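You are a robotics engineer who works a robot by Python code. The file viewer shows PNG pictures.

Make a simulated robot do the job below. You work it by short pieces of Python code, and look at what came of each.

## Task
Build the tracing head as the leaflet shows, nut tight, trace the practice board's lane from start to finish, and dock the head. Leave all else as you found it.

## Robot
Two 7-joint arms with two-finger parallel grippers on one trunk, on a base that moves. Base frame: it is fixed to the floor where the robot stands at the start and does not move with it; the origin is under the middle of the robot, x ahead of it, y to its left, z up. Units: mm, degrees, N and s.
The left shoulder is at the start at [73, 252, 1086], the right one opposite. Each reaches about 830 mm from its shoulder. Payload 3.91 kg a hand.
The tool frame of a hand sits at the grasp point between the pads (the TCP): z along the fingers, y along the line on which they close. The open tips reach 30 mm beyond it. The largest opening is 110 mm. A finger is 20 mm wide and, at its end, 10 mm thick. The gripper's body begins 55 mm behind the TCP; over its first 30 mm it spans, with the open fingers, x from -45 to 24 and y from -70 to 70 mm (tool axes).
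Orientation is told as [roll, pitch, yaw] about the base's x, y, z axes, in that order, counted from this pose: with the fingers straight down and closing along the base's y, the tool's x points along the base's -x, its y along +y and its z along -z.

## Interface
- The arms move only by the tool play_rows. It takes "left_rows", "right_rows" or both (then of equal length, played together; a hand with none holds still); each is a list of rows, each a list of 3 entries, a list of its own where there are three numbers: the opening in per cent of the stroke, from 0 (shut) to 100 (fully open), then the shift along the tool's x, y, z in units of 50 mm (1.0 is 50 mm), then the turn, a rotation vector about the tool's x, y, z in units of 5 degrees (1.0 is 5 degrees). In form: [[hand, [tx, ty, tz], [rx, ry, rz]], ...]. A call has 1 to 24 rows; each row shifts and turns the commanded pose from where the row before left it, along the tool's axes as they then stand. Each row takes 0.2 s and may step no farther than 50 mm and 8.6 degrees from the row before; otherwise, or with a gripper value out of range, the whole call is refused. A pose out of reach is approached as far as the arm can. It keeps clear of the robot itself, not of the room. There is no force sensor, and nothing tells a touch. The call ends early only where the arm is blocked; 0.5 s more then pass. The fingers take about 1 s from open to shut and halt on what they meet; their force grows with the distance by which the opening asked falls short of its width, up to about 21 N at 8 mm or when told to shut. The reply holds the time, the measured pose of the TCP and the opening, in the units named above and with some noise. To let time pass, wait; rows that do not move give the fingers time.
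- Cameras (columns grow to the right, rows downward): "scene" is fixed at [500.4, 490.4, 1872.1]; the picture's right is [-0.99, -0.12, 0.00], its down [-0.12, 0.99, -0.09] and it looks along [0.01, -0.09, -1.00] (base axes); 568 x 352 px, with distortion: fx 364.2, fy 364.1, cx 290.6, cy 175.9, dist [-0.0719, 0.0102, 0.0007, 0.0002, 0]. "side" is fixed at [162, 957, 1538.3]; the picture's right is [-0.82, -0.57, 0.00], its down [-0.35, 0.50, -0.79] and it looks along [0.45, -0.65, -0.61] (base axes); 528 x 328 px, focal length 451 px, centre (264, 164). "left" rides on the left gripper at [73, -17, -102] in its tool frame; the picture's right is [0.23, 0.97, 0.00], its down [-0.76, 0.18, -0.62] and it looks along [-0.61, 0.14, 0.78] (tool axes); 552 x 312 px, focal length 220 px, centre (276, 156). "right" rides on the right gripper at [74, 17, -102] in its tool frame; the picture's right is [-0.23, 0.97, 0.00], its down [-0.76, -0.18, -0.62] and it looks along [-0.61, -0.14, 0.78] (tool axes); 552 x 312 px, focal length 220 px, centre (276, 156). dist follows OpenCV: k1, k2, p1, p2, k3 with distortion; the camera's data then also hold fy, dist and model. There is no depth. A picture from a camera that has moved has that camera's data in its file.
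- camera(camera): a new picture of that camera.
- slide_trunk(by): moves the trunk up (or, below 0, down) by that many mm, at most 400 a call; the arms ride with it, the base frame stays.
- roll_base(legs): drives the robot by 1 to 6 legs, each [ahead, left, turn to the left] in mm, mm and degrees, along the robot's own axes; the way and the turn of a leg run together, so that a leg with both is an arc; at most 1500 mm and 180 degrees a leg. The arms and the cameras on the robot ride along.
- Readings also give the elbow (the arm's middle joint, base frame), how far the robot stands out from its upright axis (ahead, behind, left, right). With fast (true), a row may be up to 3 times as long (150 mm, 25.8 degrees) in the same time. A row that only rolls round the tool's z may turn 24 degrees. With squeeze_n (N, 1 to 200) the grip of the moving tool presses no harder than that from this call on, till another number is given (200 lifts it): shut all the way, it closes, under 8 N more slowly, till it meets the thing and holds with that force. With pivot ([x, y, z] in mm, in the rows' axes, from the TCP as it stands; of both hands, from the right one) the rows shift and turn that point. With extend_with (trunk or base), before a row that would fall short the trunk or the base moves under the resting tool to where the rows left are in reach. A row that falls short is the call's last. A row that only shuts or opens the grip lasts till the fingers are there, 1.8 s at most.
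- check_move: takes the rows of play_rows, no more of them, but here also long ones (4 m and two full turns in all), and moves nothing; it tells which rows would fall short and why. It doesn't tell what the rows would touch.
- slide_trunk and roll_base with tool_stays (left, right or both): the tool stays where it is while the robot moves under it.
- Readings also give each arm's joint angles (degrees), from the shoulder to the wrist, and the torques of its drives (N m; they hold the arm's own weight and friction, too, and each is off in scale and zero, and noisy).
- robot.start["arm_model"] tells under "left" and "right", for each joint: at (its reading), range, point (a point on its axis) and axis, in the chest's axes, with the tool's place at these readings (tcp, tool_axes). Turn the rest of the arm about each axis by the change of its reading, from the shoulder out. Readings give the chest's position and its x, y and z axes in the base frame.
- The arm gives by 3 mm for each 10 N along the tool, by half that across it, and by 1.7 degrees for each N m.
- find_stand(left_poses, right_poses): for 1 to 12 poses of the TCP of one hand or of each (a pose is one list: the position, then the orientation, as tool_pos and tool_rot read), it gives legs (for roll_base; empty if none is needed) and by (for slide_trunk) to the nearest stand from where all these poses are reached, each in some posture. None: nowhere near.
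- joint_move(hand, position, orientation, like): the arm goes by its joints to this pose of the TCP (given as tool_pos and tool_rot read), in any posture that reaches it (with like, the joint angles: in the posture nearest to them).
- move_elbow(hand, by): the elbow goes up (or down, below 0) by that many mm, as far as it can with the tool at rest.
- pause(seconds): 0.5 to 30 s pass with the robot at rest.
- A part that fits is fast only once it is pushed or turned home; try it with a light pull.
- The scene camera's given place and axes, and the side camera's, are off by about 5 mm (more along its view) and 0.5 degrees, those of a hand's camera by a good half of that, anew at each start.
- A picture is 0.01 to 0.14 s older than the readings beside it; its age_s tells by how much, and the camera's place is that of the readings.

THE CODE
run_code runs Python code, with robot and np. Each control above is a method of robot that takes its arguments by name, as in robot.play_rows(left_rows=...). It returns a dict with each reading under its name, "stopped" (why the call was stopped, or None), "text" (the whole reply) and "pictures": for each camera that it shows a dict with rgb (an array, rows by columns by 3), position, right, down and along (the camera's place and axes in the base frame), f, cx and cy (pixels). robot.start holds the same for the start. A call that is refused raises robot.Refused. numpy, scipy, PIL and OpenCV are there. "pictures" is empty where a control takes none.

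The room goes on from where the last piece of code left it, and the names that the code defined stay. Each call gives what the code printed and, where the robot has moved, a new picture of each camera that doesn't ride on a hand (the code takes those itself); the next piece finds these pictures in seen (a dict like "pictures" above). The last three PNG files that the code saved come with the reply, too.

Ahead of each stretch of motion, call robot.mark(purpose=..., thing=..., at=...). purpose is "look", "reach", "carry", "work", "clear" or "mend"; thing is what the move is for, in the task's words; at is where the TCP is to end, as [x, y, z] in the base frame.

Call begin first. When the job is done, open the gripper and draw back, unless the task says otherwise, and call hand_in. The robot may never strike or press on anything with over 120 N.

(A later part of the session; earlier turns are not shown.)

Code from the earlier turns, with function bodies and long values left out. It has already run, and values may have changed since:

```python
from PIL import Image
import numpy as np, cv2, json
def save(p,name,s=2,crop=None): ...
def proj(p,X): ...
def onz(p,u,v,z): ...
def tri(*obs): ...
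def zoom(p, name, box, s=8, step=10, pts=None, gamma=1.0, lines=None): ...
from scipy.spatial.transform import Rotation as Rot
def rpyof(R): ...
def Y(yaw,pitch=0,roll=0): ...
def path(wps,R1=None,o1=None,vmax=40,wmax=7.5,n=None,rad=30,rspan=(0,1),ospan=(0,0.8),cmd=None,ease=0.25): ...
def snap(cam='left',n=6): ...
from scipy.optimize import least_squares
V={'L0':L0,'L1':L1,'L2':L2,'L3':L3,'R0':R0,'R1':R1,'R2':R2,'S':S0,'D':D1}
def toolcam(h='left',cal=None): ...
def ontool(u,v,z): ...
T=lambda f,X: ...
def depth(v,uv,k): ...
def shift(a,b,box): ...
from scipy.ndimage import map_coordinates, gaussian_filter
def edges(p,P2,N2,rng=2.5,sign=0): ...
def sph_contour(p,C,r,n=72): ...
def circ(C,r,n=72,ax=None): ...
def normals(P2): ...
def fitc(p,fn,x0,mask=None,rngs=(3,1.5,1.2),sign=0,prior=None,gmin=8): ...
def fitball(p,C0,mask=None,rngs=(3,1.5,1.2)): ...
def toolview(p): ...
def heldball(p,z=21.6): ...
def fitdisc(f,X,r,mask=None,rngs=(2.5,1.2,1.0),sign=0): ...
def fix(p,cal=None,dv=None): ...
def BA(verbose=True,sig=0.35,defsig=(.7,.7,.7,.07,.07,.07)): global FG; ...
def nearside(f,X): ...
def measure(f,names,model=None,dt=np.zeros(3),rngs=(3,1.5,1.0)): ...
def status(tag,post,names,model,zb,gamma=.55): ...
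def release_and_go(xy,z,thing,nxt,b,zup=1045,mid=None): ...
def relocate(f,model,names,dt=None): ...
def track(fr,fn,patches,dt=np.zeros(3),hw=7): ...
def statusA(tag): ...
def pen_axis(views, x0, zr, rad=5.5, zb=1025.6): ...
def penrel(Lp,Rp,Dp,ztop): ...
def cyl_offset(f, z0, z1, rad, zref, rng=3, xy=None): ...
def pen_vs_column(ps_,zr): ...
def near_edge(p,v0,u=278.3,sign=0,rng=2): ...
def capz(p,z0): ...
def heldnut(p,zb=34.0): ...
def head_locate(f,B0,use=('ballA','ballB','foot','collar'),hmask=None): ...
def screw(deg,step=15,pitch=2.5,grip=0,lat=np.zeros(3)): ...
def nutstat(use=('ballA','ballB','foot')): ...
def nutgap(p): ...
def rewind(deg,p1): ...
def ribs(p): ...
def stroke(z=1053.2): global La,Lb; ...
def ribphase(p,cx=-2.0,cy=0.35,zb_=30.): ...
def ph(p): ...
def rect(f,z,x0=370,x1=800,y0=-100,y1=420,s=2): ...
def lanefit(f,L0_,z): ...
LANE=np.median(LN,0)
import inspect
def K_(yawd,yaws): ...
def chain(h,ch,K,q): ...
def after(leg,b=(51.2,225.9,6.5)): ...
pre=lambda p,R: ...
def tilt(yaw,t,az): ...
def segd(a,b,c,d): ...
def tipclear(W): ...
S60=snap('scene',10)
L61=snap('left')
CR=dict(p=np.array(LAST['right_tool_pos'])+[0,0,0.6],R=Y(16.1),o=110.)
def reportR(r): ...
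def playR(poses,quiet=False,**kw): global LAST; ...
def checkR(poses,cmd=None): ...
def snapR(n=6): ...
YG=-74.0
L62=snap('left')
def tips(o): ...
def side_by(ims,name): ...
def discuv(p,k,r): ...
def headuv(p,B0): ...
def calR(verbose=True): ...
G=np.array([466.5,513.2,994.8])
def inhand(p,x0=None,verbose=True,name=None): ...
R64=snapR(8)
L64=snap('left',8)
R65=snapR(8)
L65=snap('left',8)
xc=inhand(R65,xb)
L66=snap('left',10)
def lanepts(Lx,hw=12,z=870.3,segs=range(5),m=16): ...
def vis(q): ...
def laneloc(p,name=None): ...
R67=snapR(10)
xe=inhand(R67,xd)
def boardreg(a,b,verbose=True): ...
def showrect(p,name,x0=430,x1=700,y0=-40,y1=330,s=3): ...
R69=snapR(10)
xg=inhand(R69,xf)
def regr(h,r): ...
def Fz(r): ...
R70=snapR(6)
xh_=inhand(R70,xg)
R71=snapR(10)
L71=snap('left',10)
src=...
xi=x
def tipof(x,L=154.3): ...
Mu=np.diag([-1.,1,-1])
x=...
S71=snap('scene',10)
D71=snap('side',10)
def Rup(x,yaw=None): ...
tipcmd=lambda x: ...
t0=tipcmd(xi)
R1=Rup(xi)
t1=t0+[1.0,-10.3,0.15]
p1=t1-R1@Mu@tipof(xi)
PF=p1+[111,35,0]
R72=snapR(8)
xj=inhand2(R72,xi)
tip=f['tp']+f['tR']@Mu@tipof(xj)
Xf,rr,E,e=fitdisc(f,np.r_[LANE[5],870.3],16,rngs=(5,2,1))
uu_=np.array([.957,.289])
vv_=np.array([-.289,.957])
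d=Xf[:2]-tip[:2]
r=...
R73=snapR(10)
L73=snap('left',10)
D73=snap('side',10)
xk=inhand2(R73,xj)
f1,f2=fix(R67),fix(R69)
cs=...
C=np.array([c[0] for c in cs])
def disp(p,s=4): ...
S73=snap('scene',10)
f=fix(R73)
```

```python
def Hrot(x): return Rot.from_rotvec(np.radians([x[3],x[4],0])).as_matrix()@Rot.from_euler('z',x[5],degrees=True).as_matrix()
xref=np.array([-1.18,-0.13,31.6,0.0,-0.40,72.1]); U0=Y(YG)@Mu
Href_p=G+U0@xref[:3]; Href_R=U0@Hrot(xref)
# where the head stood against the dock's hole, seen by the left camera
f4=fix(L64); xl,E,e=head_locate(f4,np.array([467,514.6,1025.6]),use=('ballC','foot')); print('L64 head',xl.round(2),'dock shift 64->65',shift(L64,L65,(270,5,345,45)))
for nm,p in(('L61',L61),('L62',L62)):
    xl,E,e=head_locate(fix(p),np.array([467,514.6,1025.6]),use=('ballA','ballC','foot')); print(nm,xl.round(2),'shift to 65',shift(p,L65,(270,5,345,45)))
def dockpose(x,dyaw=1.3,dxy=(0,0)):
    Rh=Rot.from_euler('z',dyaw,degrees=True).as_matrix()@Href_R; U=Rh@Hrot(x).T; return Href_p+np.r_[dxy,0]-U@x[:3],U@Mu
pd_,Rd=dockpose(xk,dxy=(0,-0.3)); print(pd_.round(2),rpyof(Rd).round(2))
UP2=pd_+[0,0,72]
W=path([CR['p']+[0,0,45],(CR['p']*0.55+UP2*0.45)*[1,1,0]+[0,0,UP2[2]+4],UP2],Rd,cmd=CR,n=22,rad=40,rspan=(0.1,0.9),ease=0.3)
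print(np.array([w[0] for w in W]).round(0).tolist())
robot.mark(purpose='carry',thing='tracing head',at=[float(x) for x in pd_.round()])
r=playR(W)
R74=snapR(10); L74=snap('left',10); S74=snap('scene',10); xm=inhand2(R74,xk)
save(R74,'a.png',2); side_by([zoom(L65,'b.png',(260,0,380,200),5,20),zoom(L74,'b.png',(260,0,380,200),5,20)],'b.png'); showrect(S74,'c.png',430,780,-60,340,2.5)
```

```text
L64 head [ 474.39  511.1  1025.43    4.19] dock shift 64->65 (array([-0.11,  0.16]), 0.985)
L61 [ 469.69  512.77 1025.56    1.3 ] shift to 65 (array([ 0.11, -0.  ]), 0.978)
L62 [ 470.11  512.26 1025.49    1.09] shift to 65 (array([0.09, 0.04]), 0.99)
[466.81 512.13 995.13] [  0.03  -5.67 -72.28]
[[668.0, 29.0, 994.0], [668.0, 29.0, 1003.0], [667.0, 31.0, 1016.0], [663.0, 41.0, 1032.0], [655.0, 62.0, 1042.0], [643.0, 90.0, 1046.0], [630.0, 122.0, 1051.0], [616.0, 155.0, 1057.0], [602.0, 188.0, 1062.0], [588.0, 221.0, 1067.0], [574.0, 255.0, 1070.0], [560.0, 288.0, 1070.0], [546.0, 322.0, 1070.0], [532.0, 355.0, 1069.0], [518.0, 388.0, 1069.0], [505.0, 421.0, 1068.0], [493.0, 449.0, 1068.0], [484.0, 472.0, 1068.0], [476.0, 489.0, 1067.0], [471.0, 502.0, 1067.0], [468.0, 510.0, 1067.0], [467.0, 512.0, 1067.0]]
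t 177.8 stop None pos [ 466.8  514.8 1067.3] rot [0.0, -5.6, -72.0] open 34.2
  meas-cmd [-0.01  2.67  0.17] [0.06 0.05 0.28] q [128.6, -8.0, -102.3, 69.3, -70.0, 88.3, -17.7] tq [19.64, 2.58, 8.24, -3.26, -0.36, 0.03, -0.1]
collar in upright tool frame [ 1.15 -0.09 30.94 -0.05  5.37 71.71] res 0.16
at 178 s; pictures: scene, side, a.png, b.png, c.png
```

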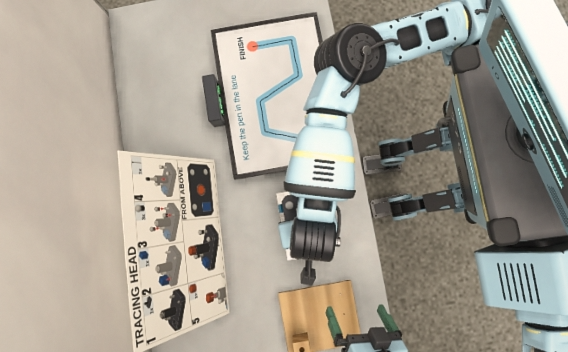

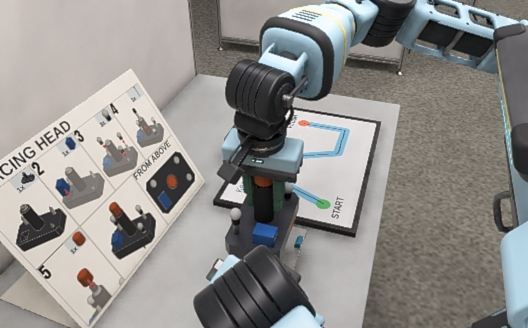

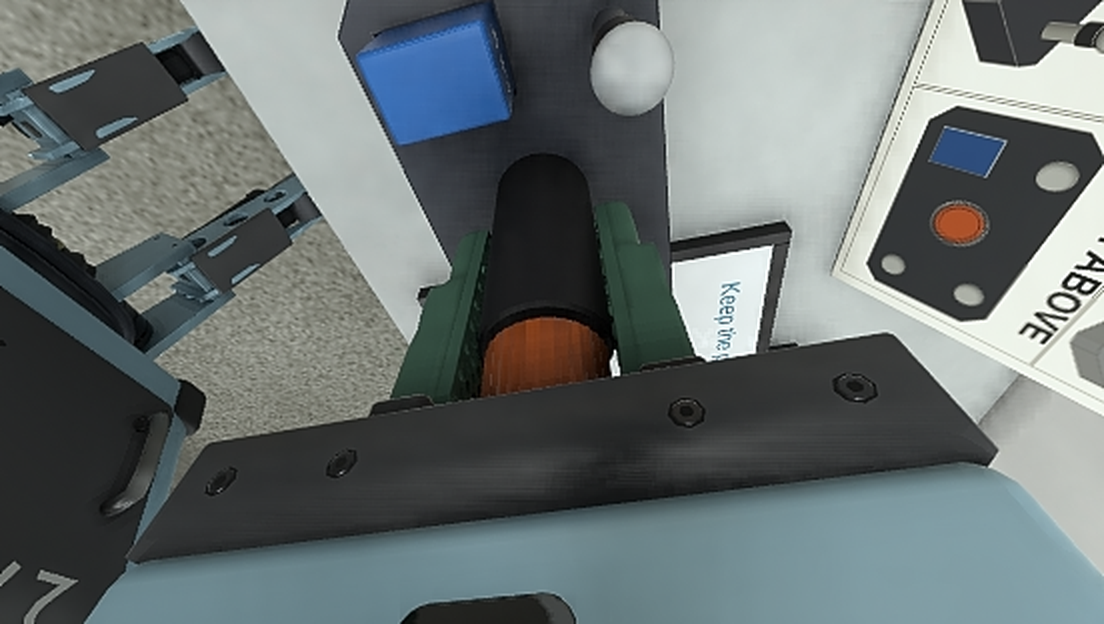

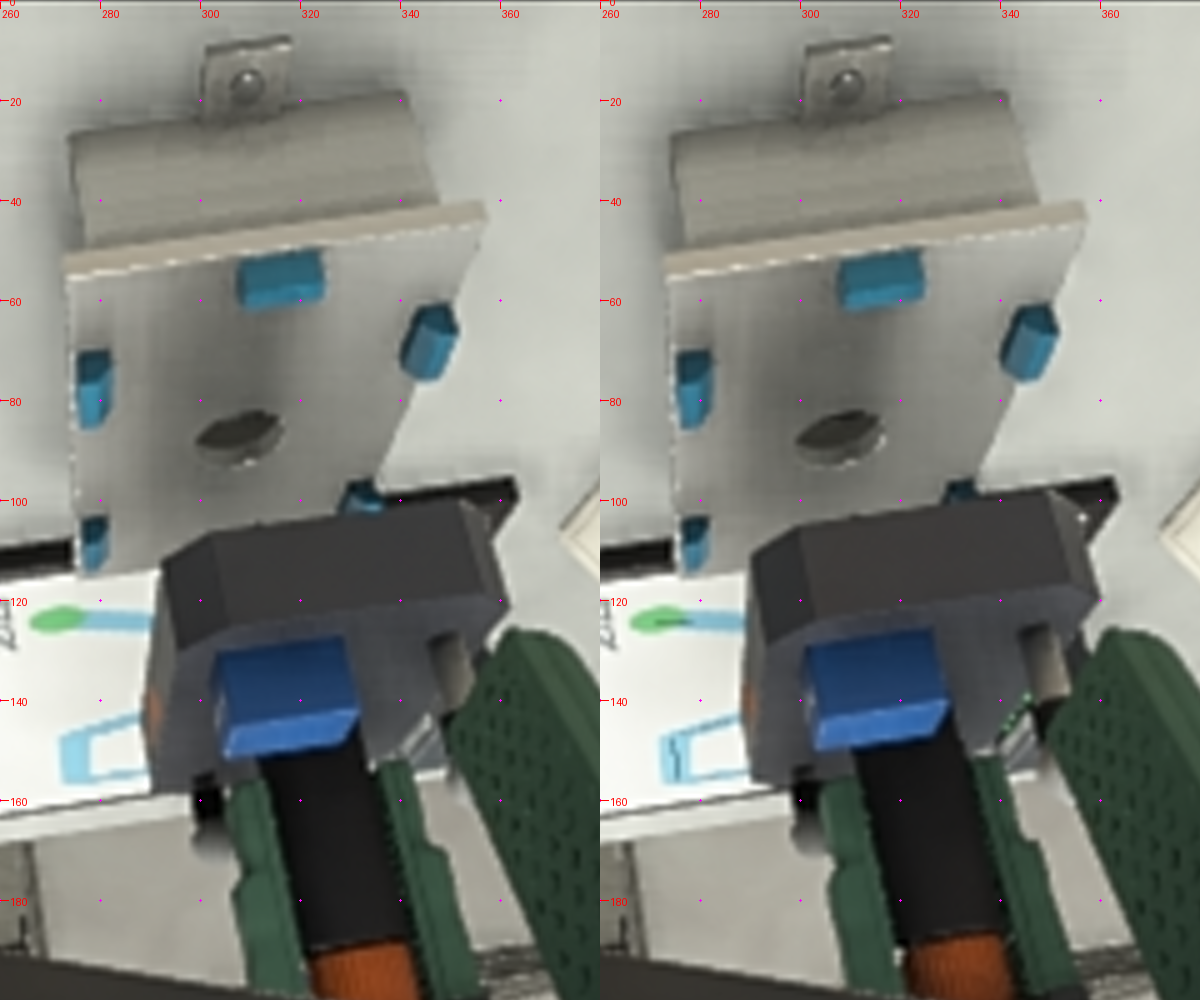

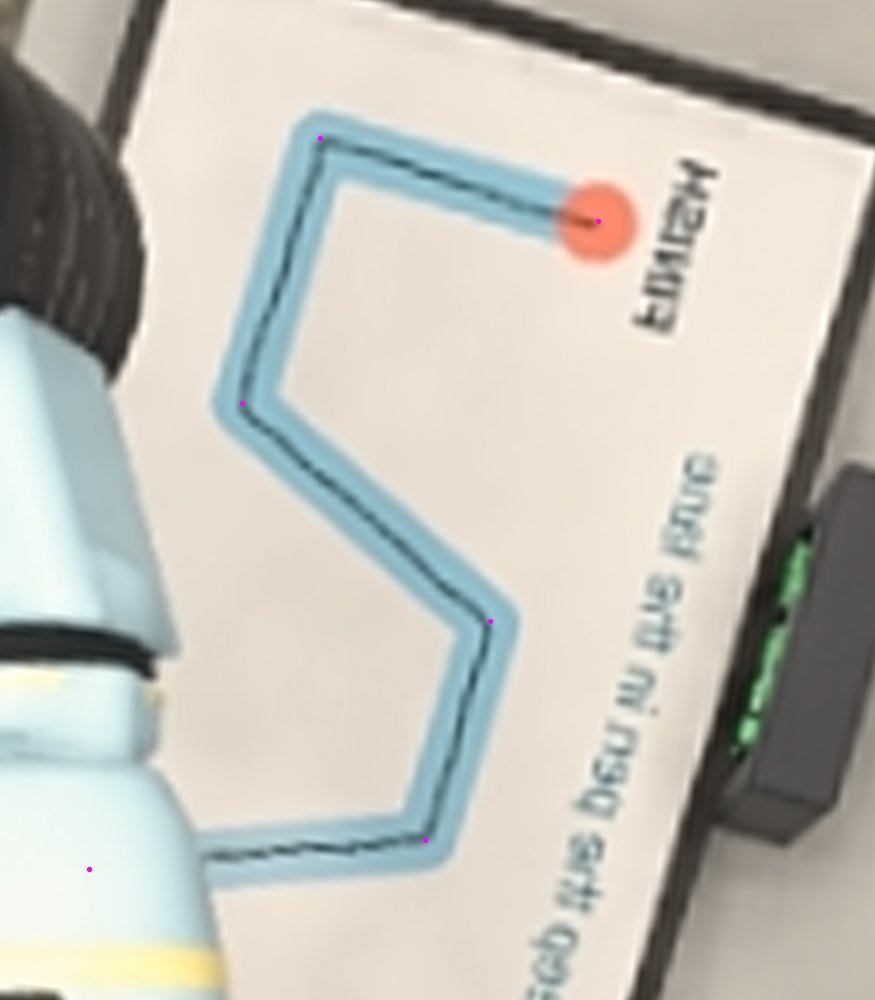

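```python
pd_,Rd=dockpose(xm,dyaw=1.1,dxy=(0.1,-0.6)); print(pd_.round(2),rpyof(Rd).round(2))
robot.mark(purpose='carry',thing='tracing head',at=[float(x) for x in pd_.round()])
r=playR(path([pd_+[0,0,14]],Rd,cmd=CR,n=7,ease=0.4))
R75=snapR(10); L75=snap('left',10); xn=inhand2(R75,xm)
side_by([zoom(L64,'a.png',(265,35,365,135),6,20),zoom(L75,'a.png',(265,35,365,135),6,20)],'a.png')
side_by([zoom(R64,'b.png',(160,0,360,160),3.2,20),zoom(R75,'b.png',(160,0,360,160),3.2,20)],'b.png')
```

```text
[466.85 511.85 995.5 ] [  0.05  -5.77 -72.51]
t 179.7 stop None pos [ 467.2  515.5 1008.2] rot [0.0, -5.6, -72.5] open 34.2
  meas-cmd [ 0.35  3.65 -1.3 ] [0.15 0.09 0.01] q [123.5, -8.2, -105.8, 70.7, -73.7, 83.4, -15.8] tq [19.98, 1.02, 8.31, -3.27, -0.31, 0.04, -0.13]
collar in upright tool frame [ 1.08 -0.1  31.17 -0.01  5.44 71.68] res 0.11
at 180 s; pictures: scene, side, a.png, b.png
```

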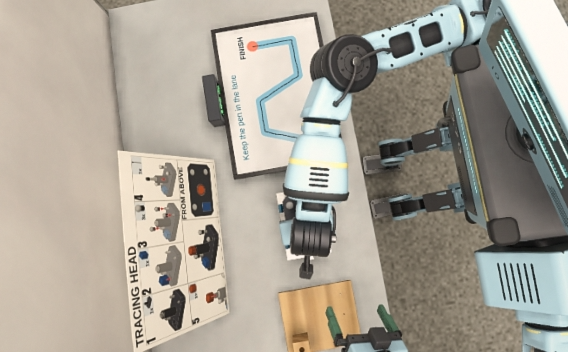

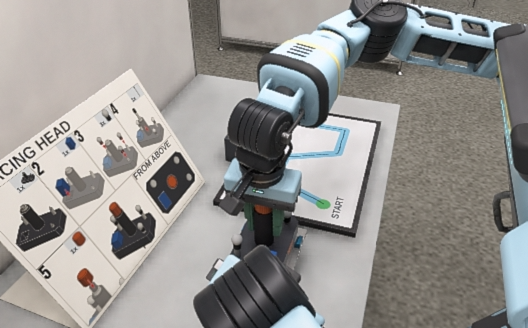

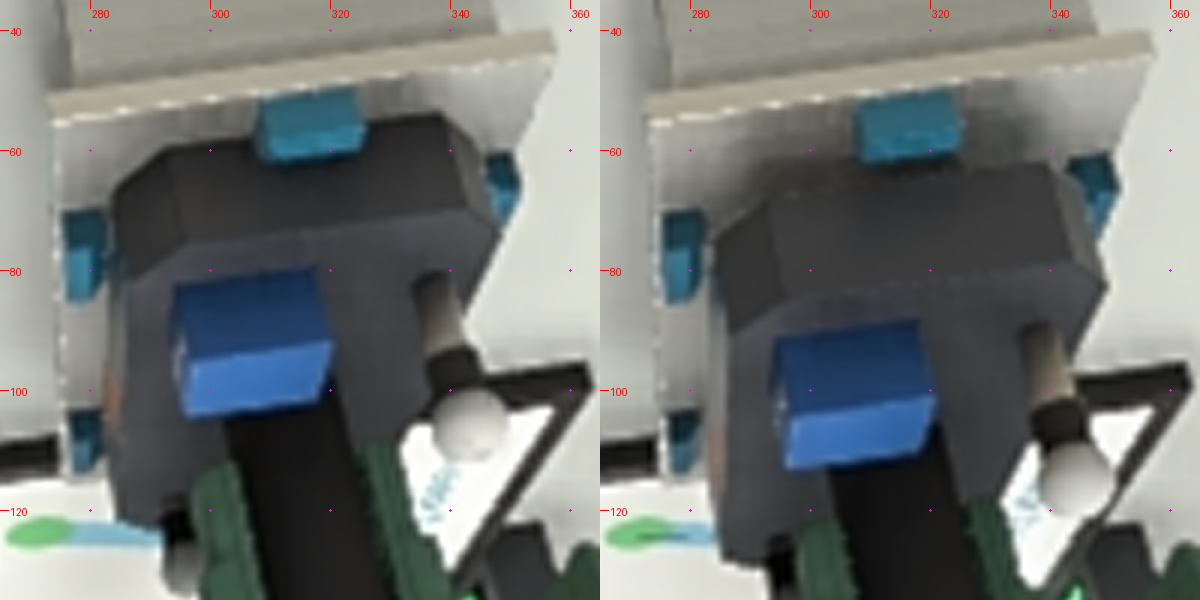

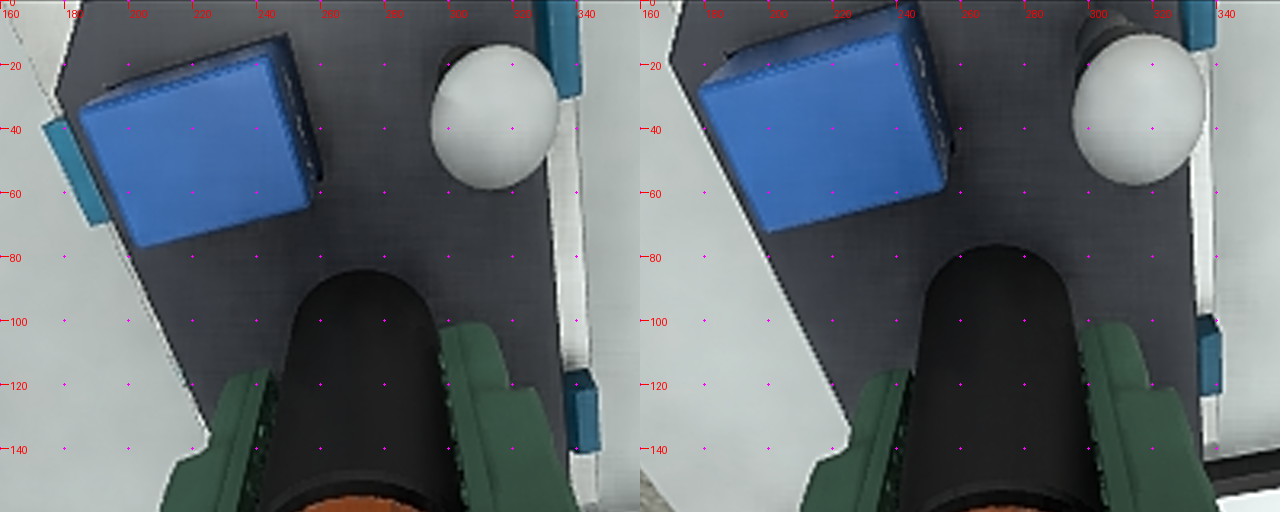

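```python
u3=np.array([.957,.289,0]); v3=np.array([-.289,.957,0]); HBd=np.array([467.,514.6,1025.6])
def headcam(p,x):
    """right camera in the frame of the head (collar origin, axes as docked before)"""
    t=toolcam('right'); Rh=Hrot(x); Zr=Href_R; f=dict(t); f['rgb']=p['rgb']
    f['position']=HBd+Zr@Rh.T@(Mu@t['position']-x[:3])
    for k in('right','down','along'): f[k]=Zr@Rh.T@Mu@t[k]
    return f
def moved(f,d,inv):
    Z=Rot.from_euler('z',d[3],degrees=True).as_matrix(); t=d[0]*u3+d[1]*v3+[0,0,d[2]]; g=dict(f)
    if not inv:
        g['position']=HBd+Z@(f['position']-HBd)+t
        for k in('right','down','along'): g[k]=Z@f[k]
    else:
        g['position']=HBd+Z.T@(f['position']-HBd-t)
        for k in('right','down','along'): g[k]=Z.T@f[k]
    return g
def patchres(fa,fb,X,box):
    qa=proj(fa,X); qb=proj(fb,X); a=np.stack([map_coordinates(fa['rgb'][...,k],[qa[:,1]-.5,qa[:,0]-.5],order=1) for k in range(3)],1); b=np.stack([map_coordinates(fb['rgb'][...,k],[qb[:,1]-.5,qb[:,0]-.5],order=1) for k in range(3)],1)
    a=a-a.mean(0); b=b-b.mean(0); return (a/np.linalg.norm(a)-b/np.linalg.norm(b)).ravel()
def plane(f,box,z,st=.5):
    return np.array([onz(f,u,v,z) for u in np.arange(box[0],box[2],st) for v in np.arange(box[1],box[3],st)])
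def dockoff(Lb,Rb,xb_,d0):
    fLa=fix(L64); fLb=dict(fLa); fLb['rgb']=Lb['rgb']; s_=shift(L64,Lb,(270,5,345,45))[0]; fLb['cx']=fLa['cx']+s_[0]; fLb['cy']=fLa['cy']+s_[1]
    fRa=headcam(R64,xref); fRb=headcam(Rb,xb_)
    PL=[plane(fLa,(292,92,322,107),964),plane(fLa,(336,101,352,114),982.7),plane(fLa,(280,76,296,86),942),plane(fLa,(338,66,345,76),942)]
    PR=[plane(fRa,(336,22,347,36),924),plane(fRa,(340,110,352,124),924),plane(fRa,(341,134,352,146),924)]
    def res(d): return np.concatenate([patchres(fLa,moved(fLb,d,True),X,None) for X in PL]+[patchres(fRa,moved(fRb,d,False),X,None) for X in PR])
    s=least_squares(res,np.array(d0,float),x_scale=[1,1,1,1],diff_step=None); print('du,dv,dz,dyaw',s.x.round(2),'cost',round(s.cost,3)); return s.x
for d0 in([0.01,0.01,14,1.1],[-1,1,13,1.5]): d=dockoff(L75,R75,xn,d0)
# the guides' inner faces, from the empty dock
S66=snap('scene',4)
fL=fix(L66); im=Image.fromarray(np.clip(rect(fix(S71),915,390,550,410,620,5),0,255).astype(np.uint8)); im2=Image.fromarray(np.clip(rect(fix(S60),942,390,550,410,620,5),0,255).astype(np.uint8)); side_by([im,im2],'a.png')
```

```text
du,dv,dz,dyaw [-0.86  0.94 14.61  0.73] cost 1.473
du,dv,dz,dyaw [-0.86  0.94 14.61  0.73] cost 1.473
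at 180 s; pictures: a.png
```

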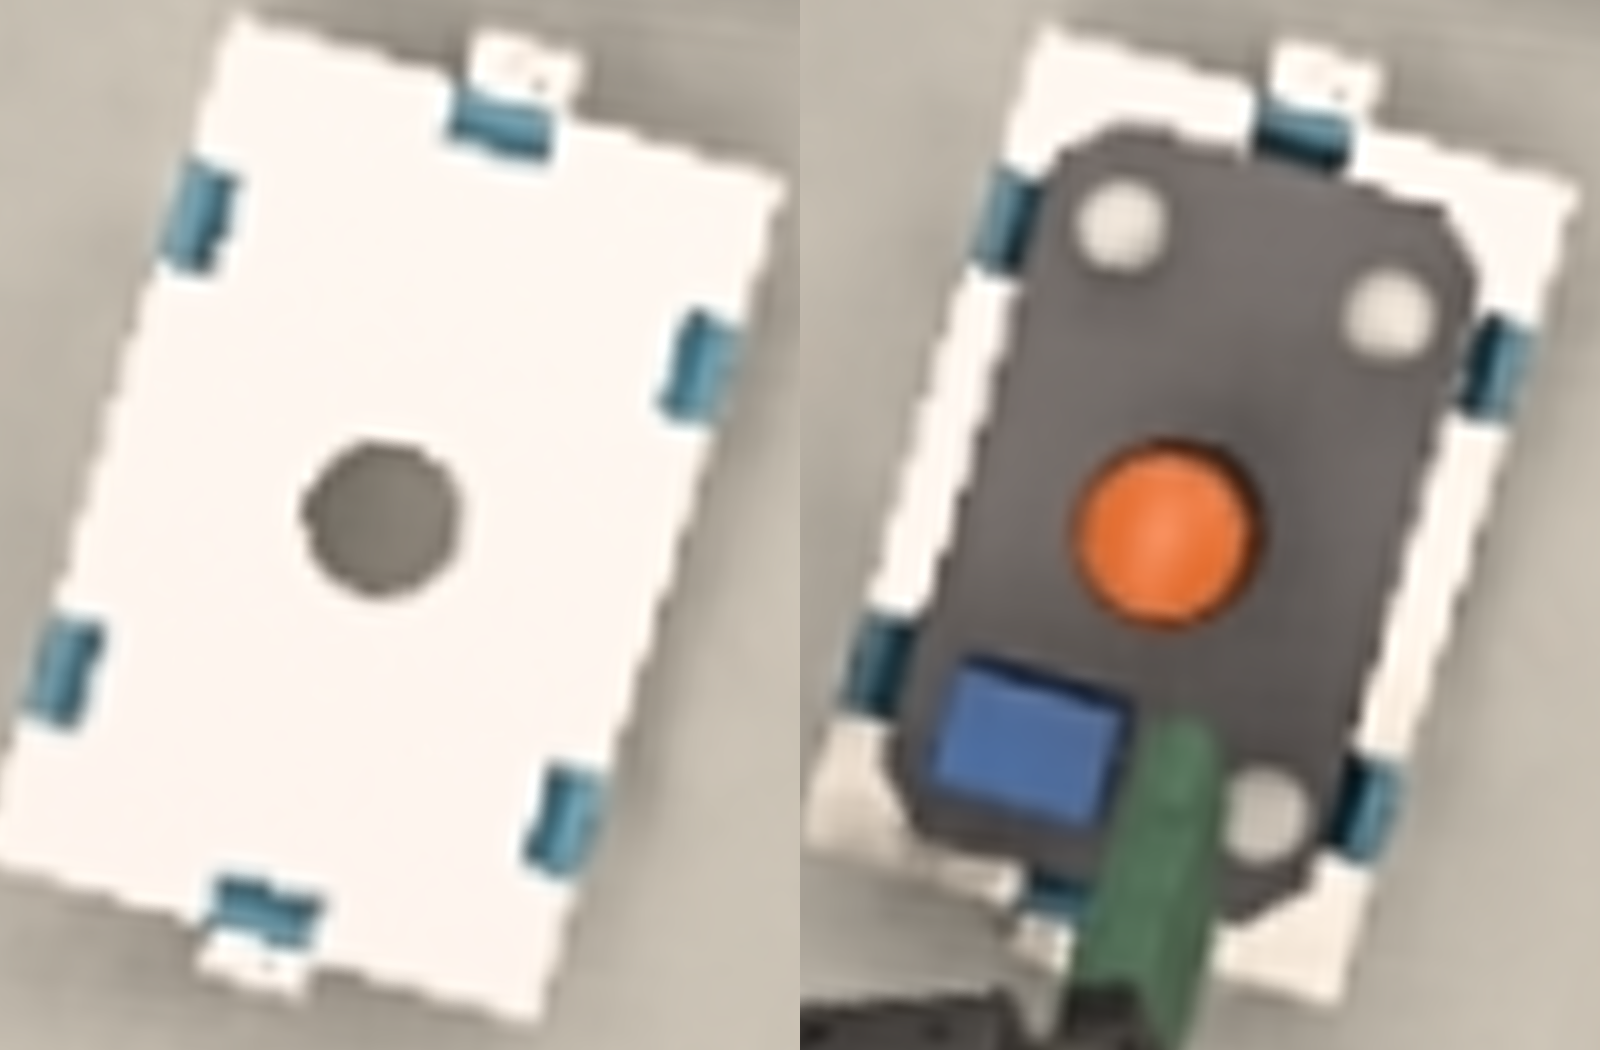

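```python
corr=0.5*u3-0.9*v3; a_=CR['p']+corr+[0,0,-4]; b_=CR['p']+corr+[0,0,-15.4]
robot.mark(purpose='carry',thing='tracing head',at=[float(x) for x in b_.round()])
r=playR(path([a_,b_],cmd=CR,n=6,rad=2,ease=0.35)); print('support N',Fz(r))
R76=snapR(10); L76=snap('left',10); xo=inhand2(R76,xn); d=dockoff(L76,R76,xo,[-.3,0.1,0.3,.7])
side_by([zoom(L64,'a.png',(265,35,365,135),6,20),zoom(L76,'a.png',(265,35,365,135),6,20)],'a.png')
side_by([zoom(R64,'b.png',(160,0,360,160),3.2,20),zoom(R76,'b.png',(160,0,360,160),3.2,20)],'b.png')
```

```text
t 181.1 stop None pos [466.2 513.3 995.5] rot [0.0, -5.7, -72.7] open 34.2
  meas-cmd [-1.39  2.16  1.4 ] [ 0.05  0.06 -0.19] q [122.1, -8.5, -106.6, 70.3, -74.5, 82.5, -15.8] tq [18.56, 0.38, 7.86, -2.93, -0.23, -0.11, -0.17]
support N 4.7
collar in upright tool frame [ 1.09 -0.04 30.92 -0.05  5.41 71.69] res 0.1
du,dv,dz,dyaw [ 0.32 -0.04  0.19  0.76] cost 0.213
at 181 s; pictures: scene, side, a.png, b.png
```

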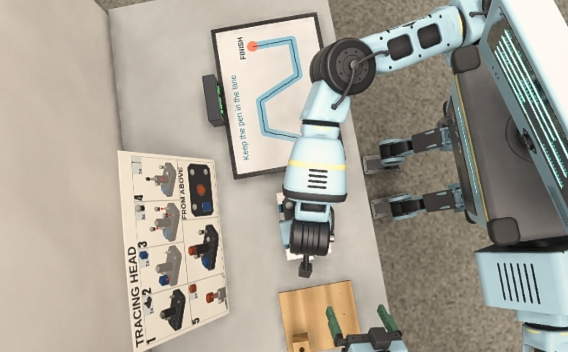

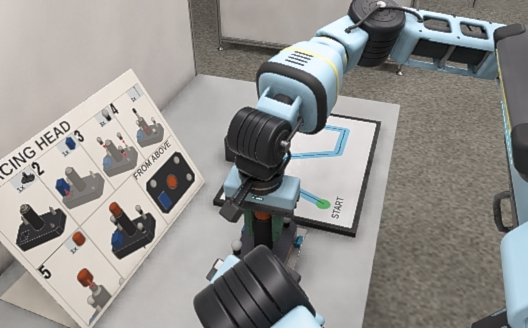

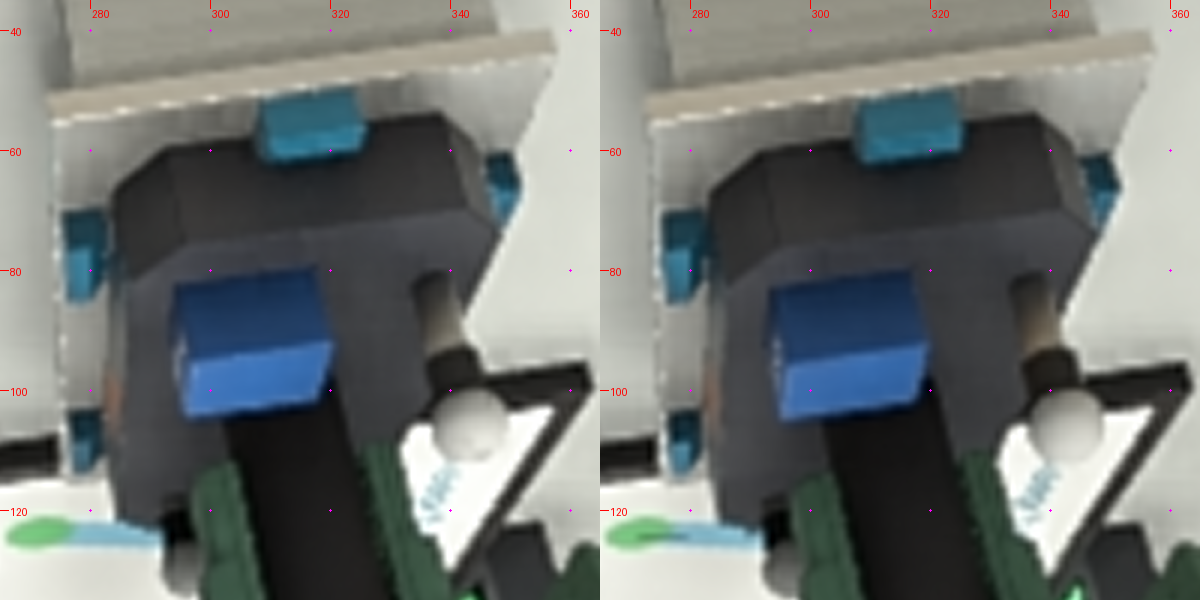

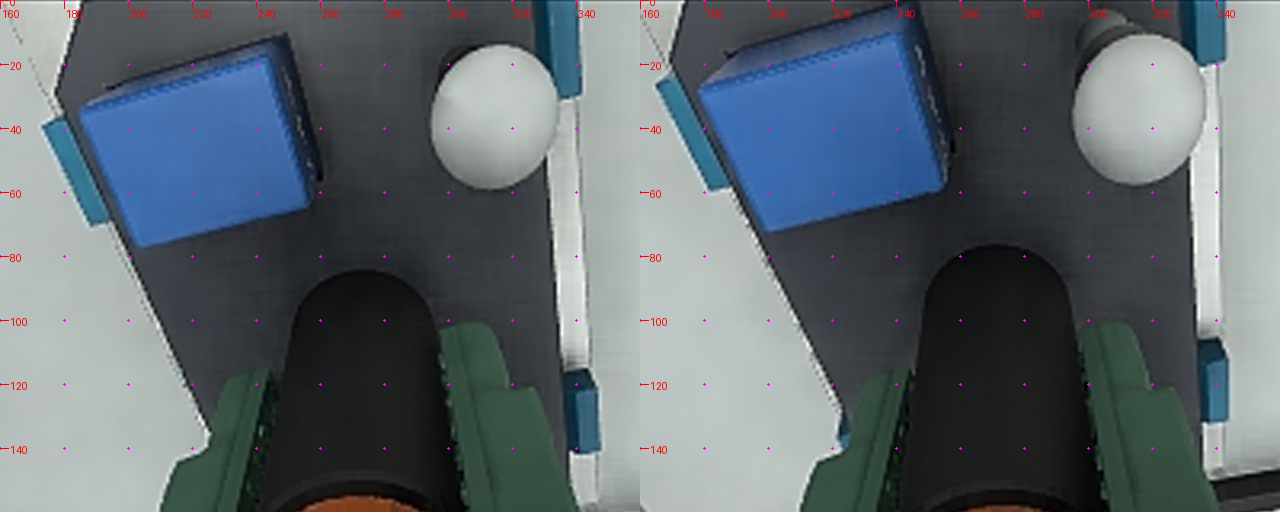

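```python
END=np.array([425.,270,1170]); c1=dict(p=CR['p'].copy(),R=CR['R'],o=54)
rel=[(CR['p'].copy(),CR['R'],54)]
W=path([CR['p']+[0,0,135],END],Y(-72),110,cmd=c1,n=15,rad=42,rspan=(0.25,1),ospan=(0.25,0.9),ease=0.25)
print(np.array([w[0] for w in W]).round(0).tolist())
robot.mark(purpose='clear',thing='tracing head',at=[float(x) for x in END])
r=playR(rel+W)
R77=snapR(10); L77=snap('left',10); S77=snap('scene',10); D77=snap('side',8)
save(R77,'a.png',2)
side_by([zoom(L61,'b.png',(260,20,370,170),5.5,1000),zoom(L77,'b.png',(260,20,370,170),5.5,1000)],'b.png')
print('head',shift(L61,L77,(283,55,350,105)),'nut',shift(L61,L77,(308,135,338,165)),'dock',shift(L61,L77,(270,5,345,45)))
side_by([Image.fromarray(V['S']['rgb'].astype(np.uint8)).crop((100,0,400,352)).resize((600,704),Image.LANCZOS),Image.fromarray(S77['rgb'].astype(np.uint8)).crop((100,0,400,352)).resize((600,704),Image.LANCZOS)],'c.png')
```

```text
[[468.0, 511.0, 999.0], [468.0, 511.0, 1012.0], [468.0, 511.0, 1034.0], [468.0, 511.0, 1064.0], [467.0, 510.0, 1097.0], [465.0, 496.0, 1125.0], [460.0, 466.0, 1137.0], [454.0, 434.0, 1142.0], [448.0, 402.0, 1148.0], [443.0, 370.0, 1153.0], [437.0, 338.0, 1158.0], [432.0, 308.0, 1164.0], [428.0, 287.0, 1167.0], [426.0, 274.0, 1169.0], [425.0, 270.0, 1170.0]]
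t 184.8 stop None pos [ 424.8  272.  1171.1] rot [0.5, -0.1, -71.9] open 109.3
  meas-cmd [-0.2  2.   1.1] [ 0.06 -0.51  0.1 ] q [142.5, 37.1, -93.1, 118.4, -60.9, 92.1, -10.7] tq [13.4, -2.89, 6.98, -3.98, -0.16, -0.01, -0.11]
head (array([-0.18, -0.46]), 0.99) nut (array([ 0.2, -0.5]), 0.988) dock (array([-0.07, -0.37]), 0.98)
at 185 s; pictures: scene, side, a.png, b.png, c.png
```

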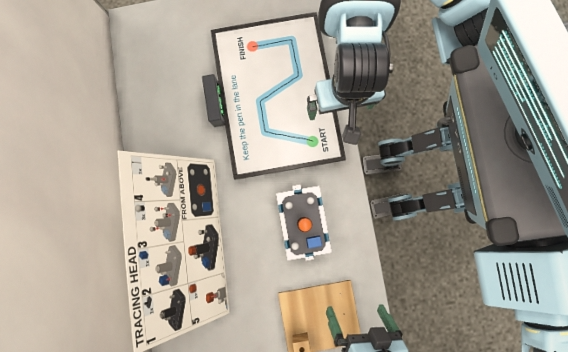

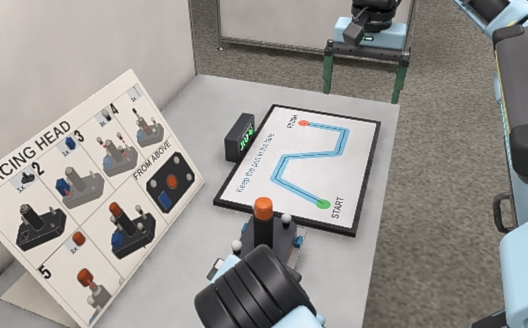

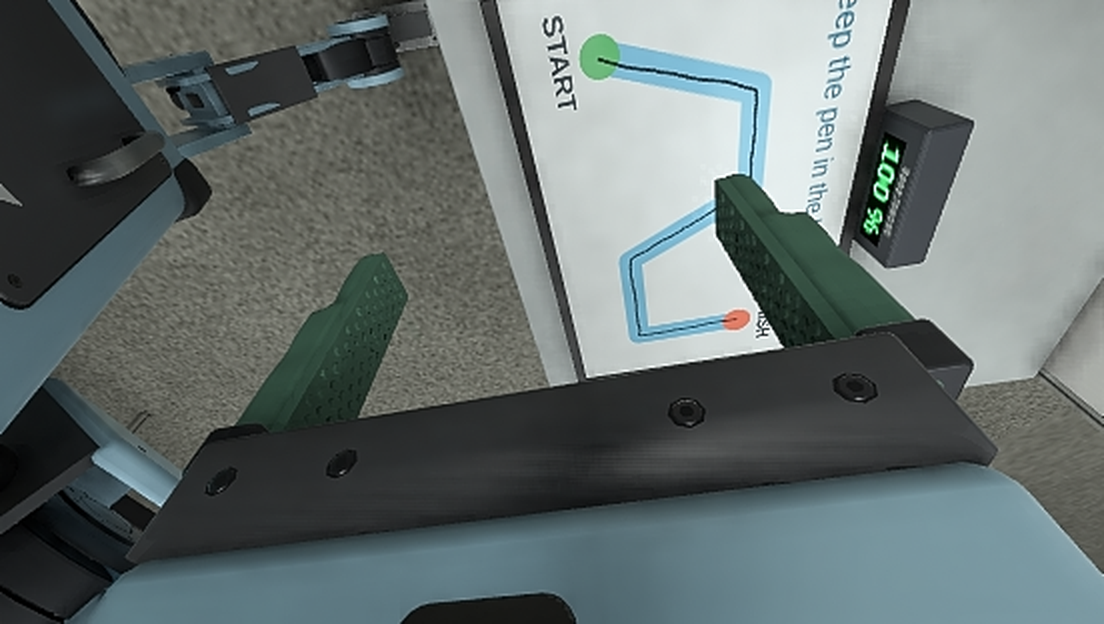

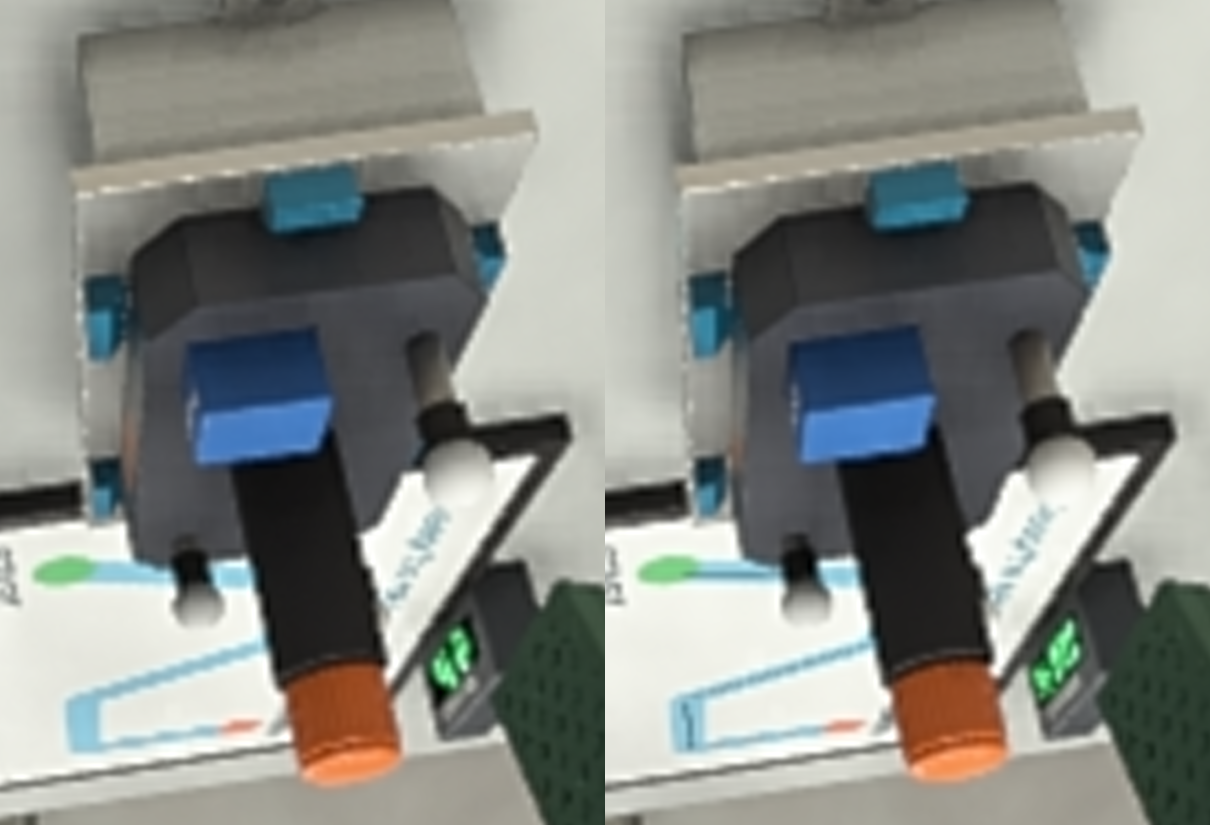

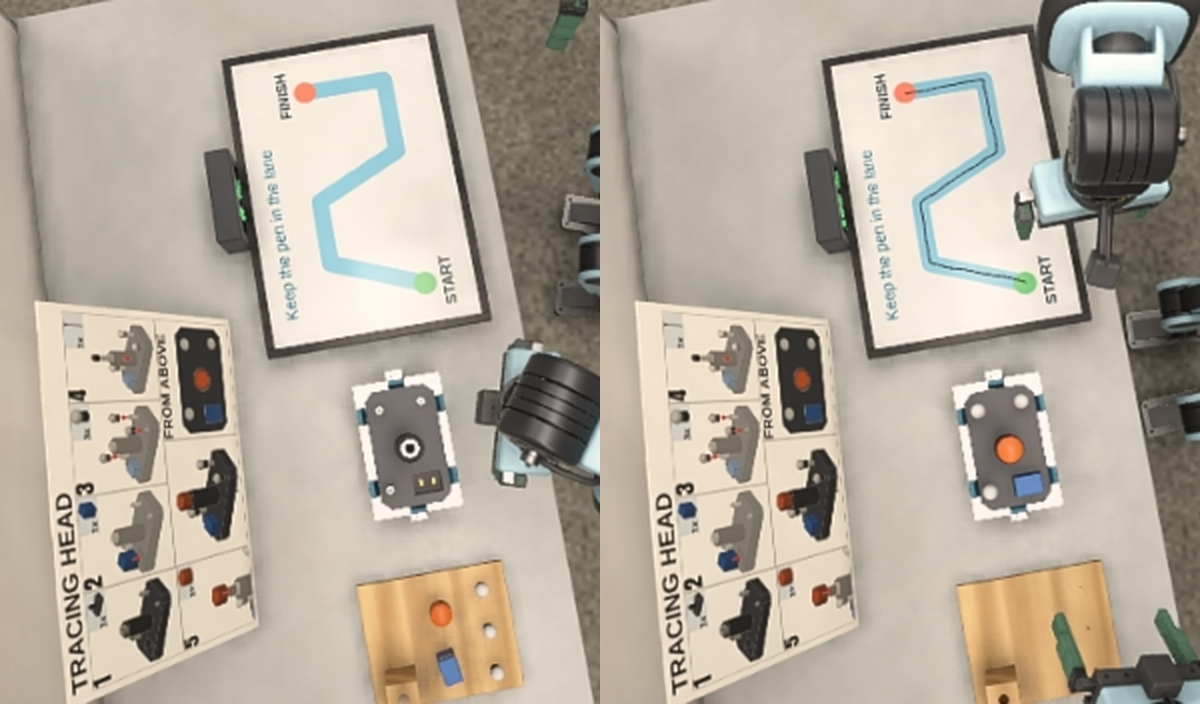

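Request:
hand_in()

```text
Handed in.
```

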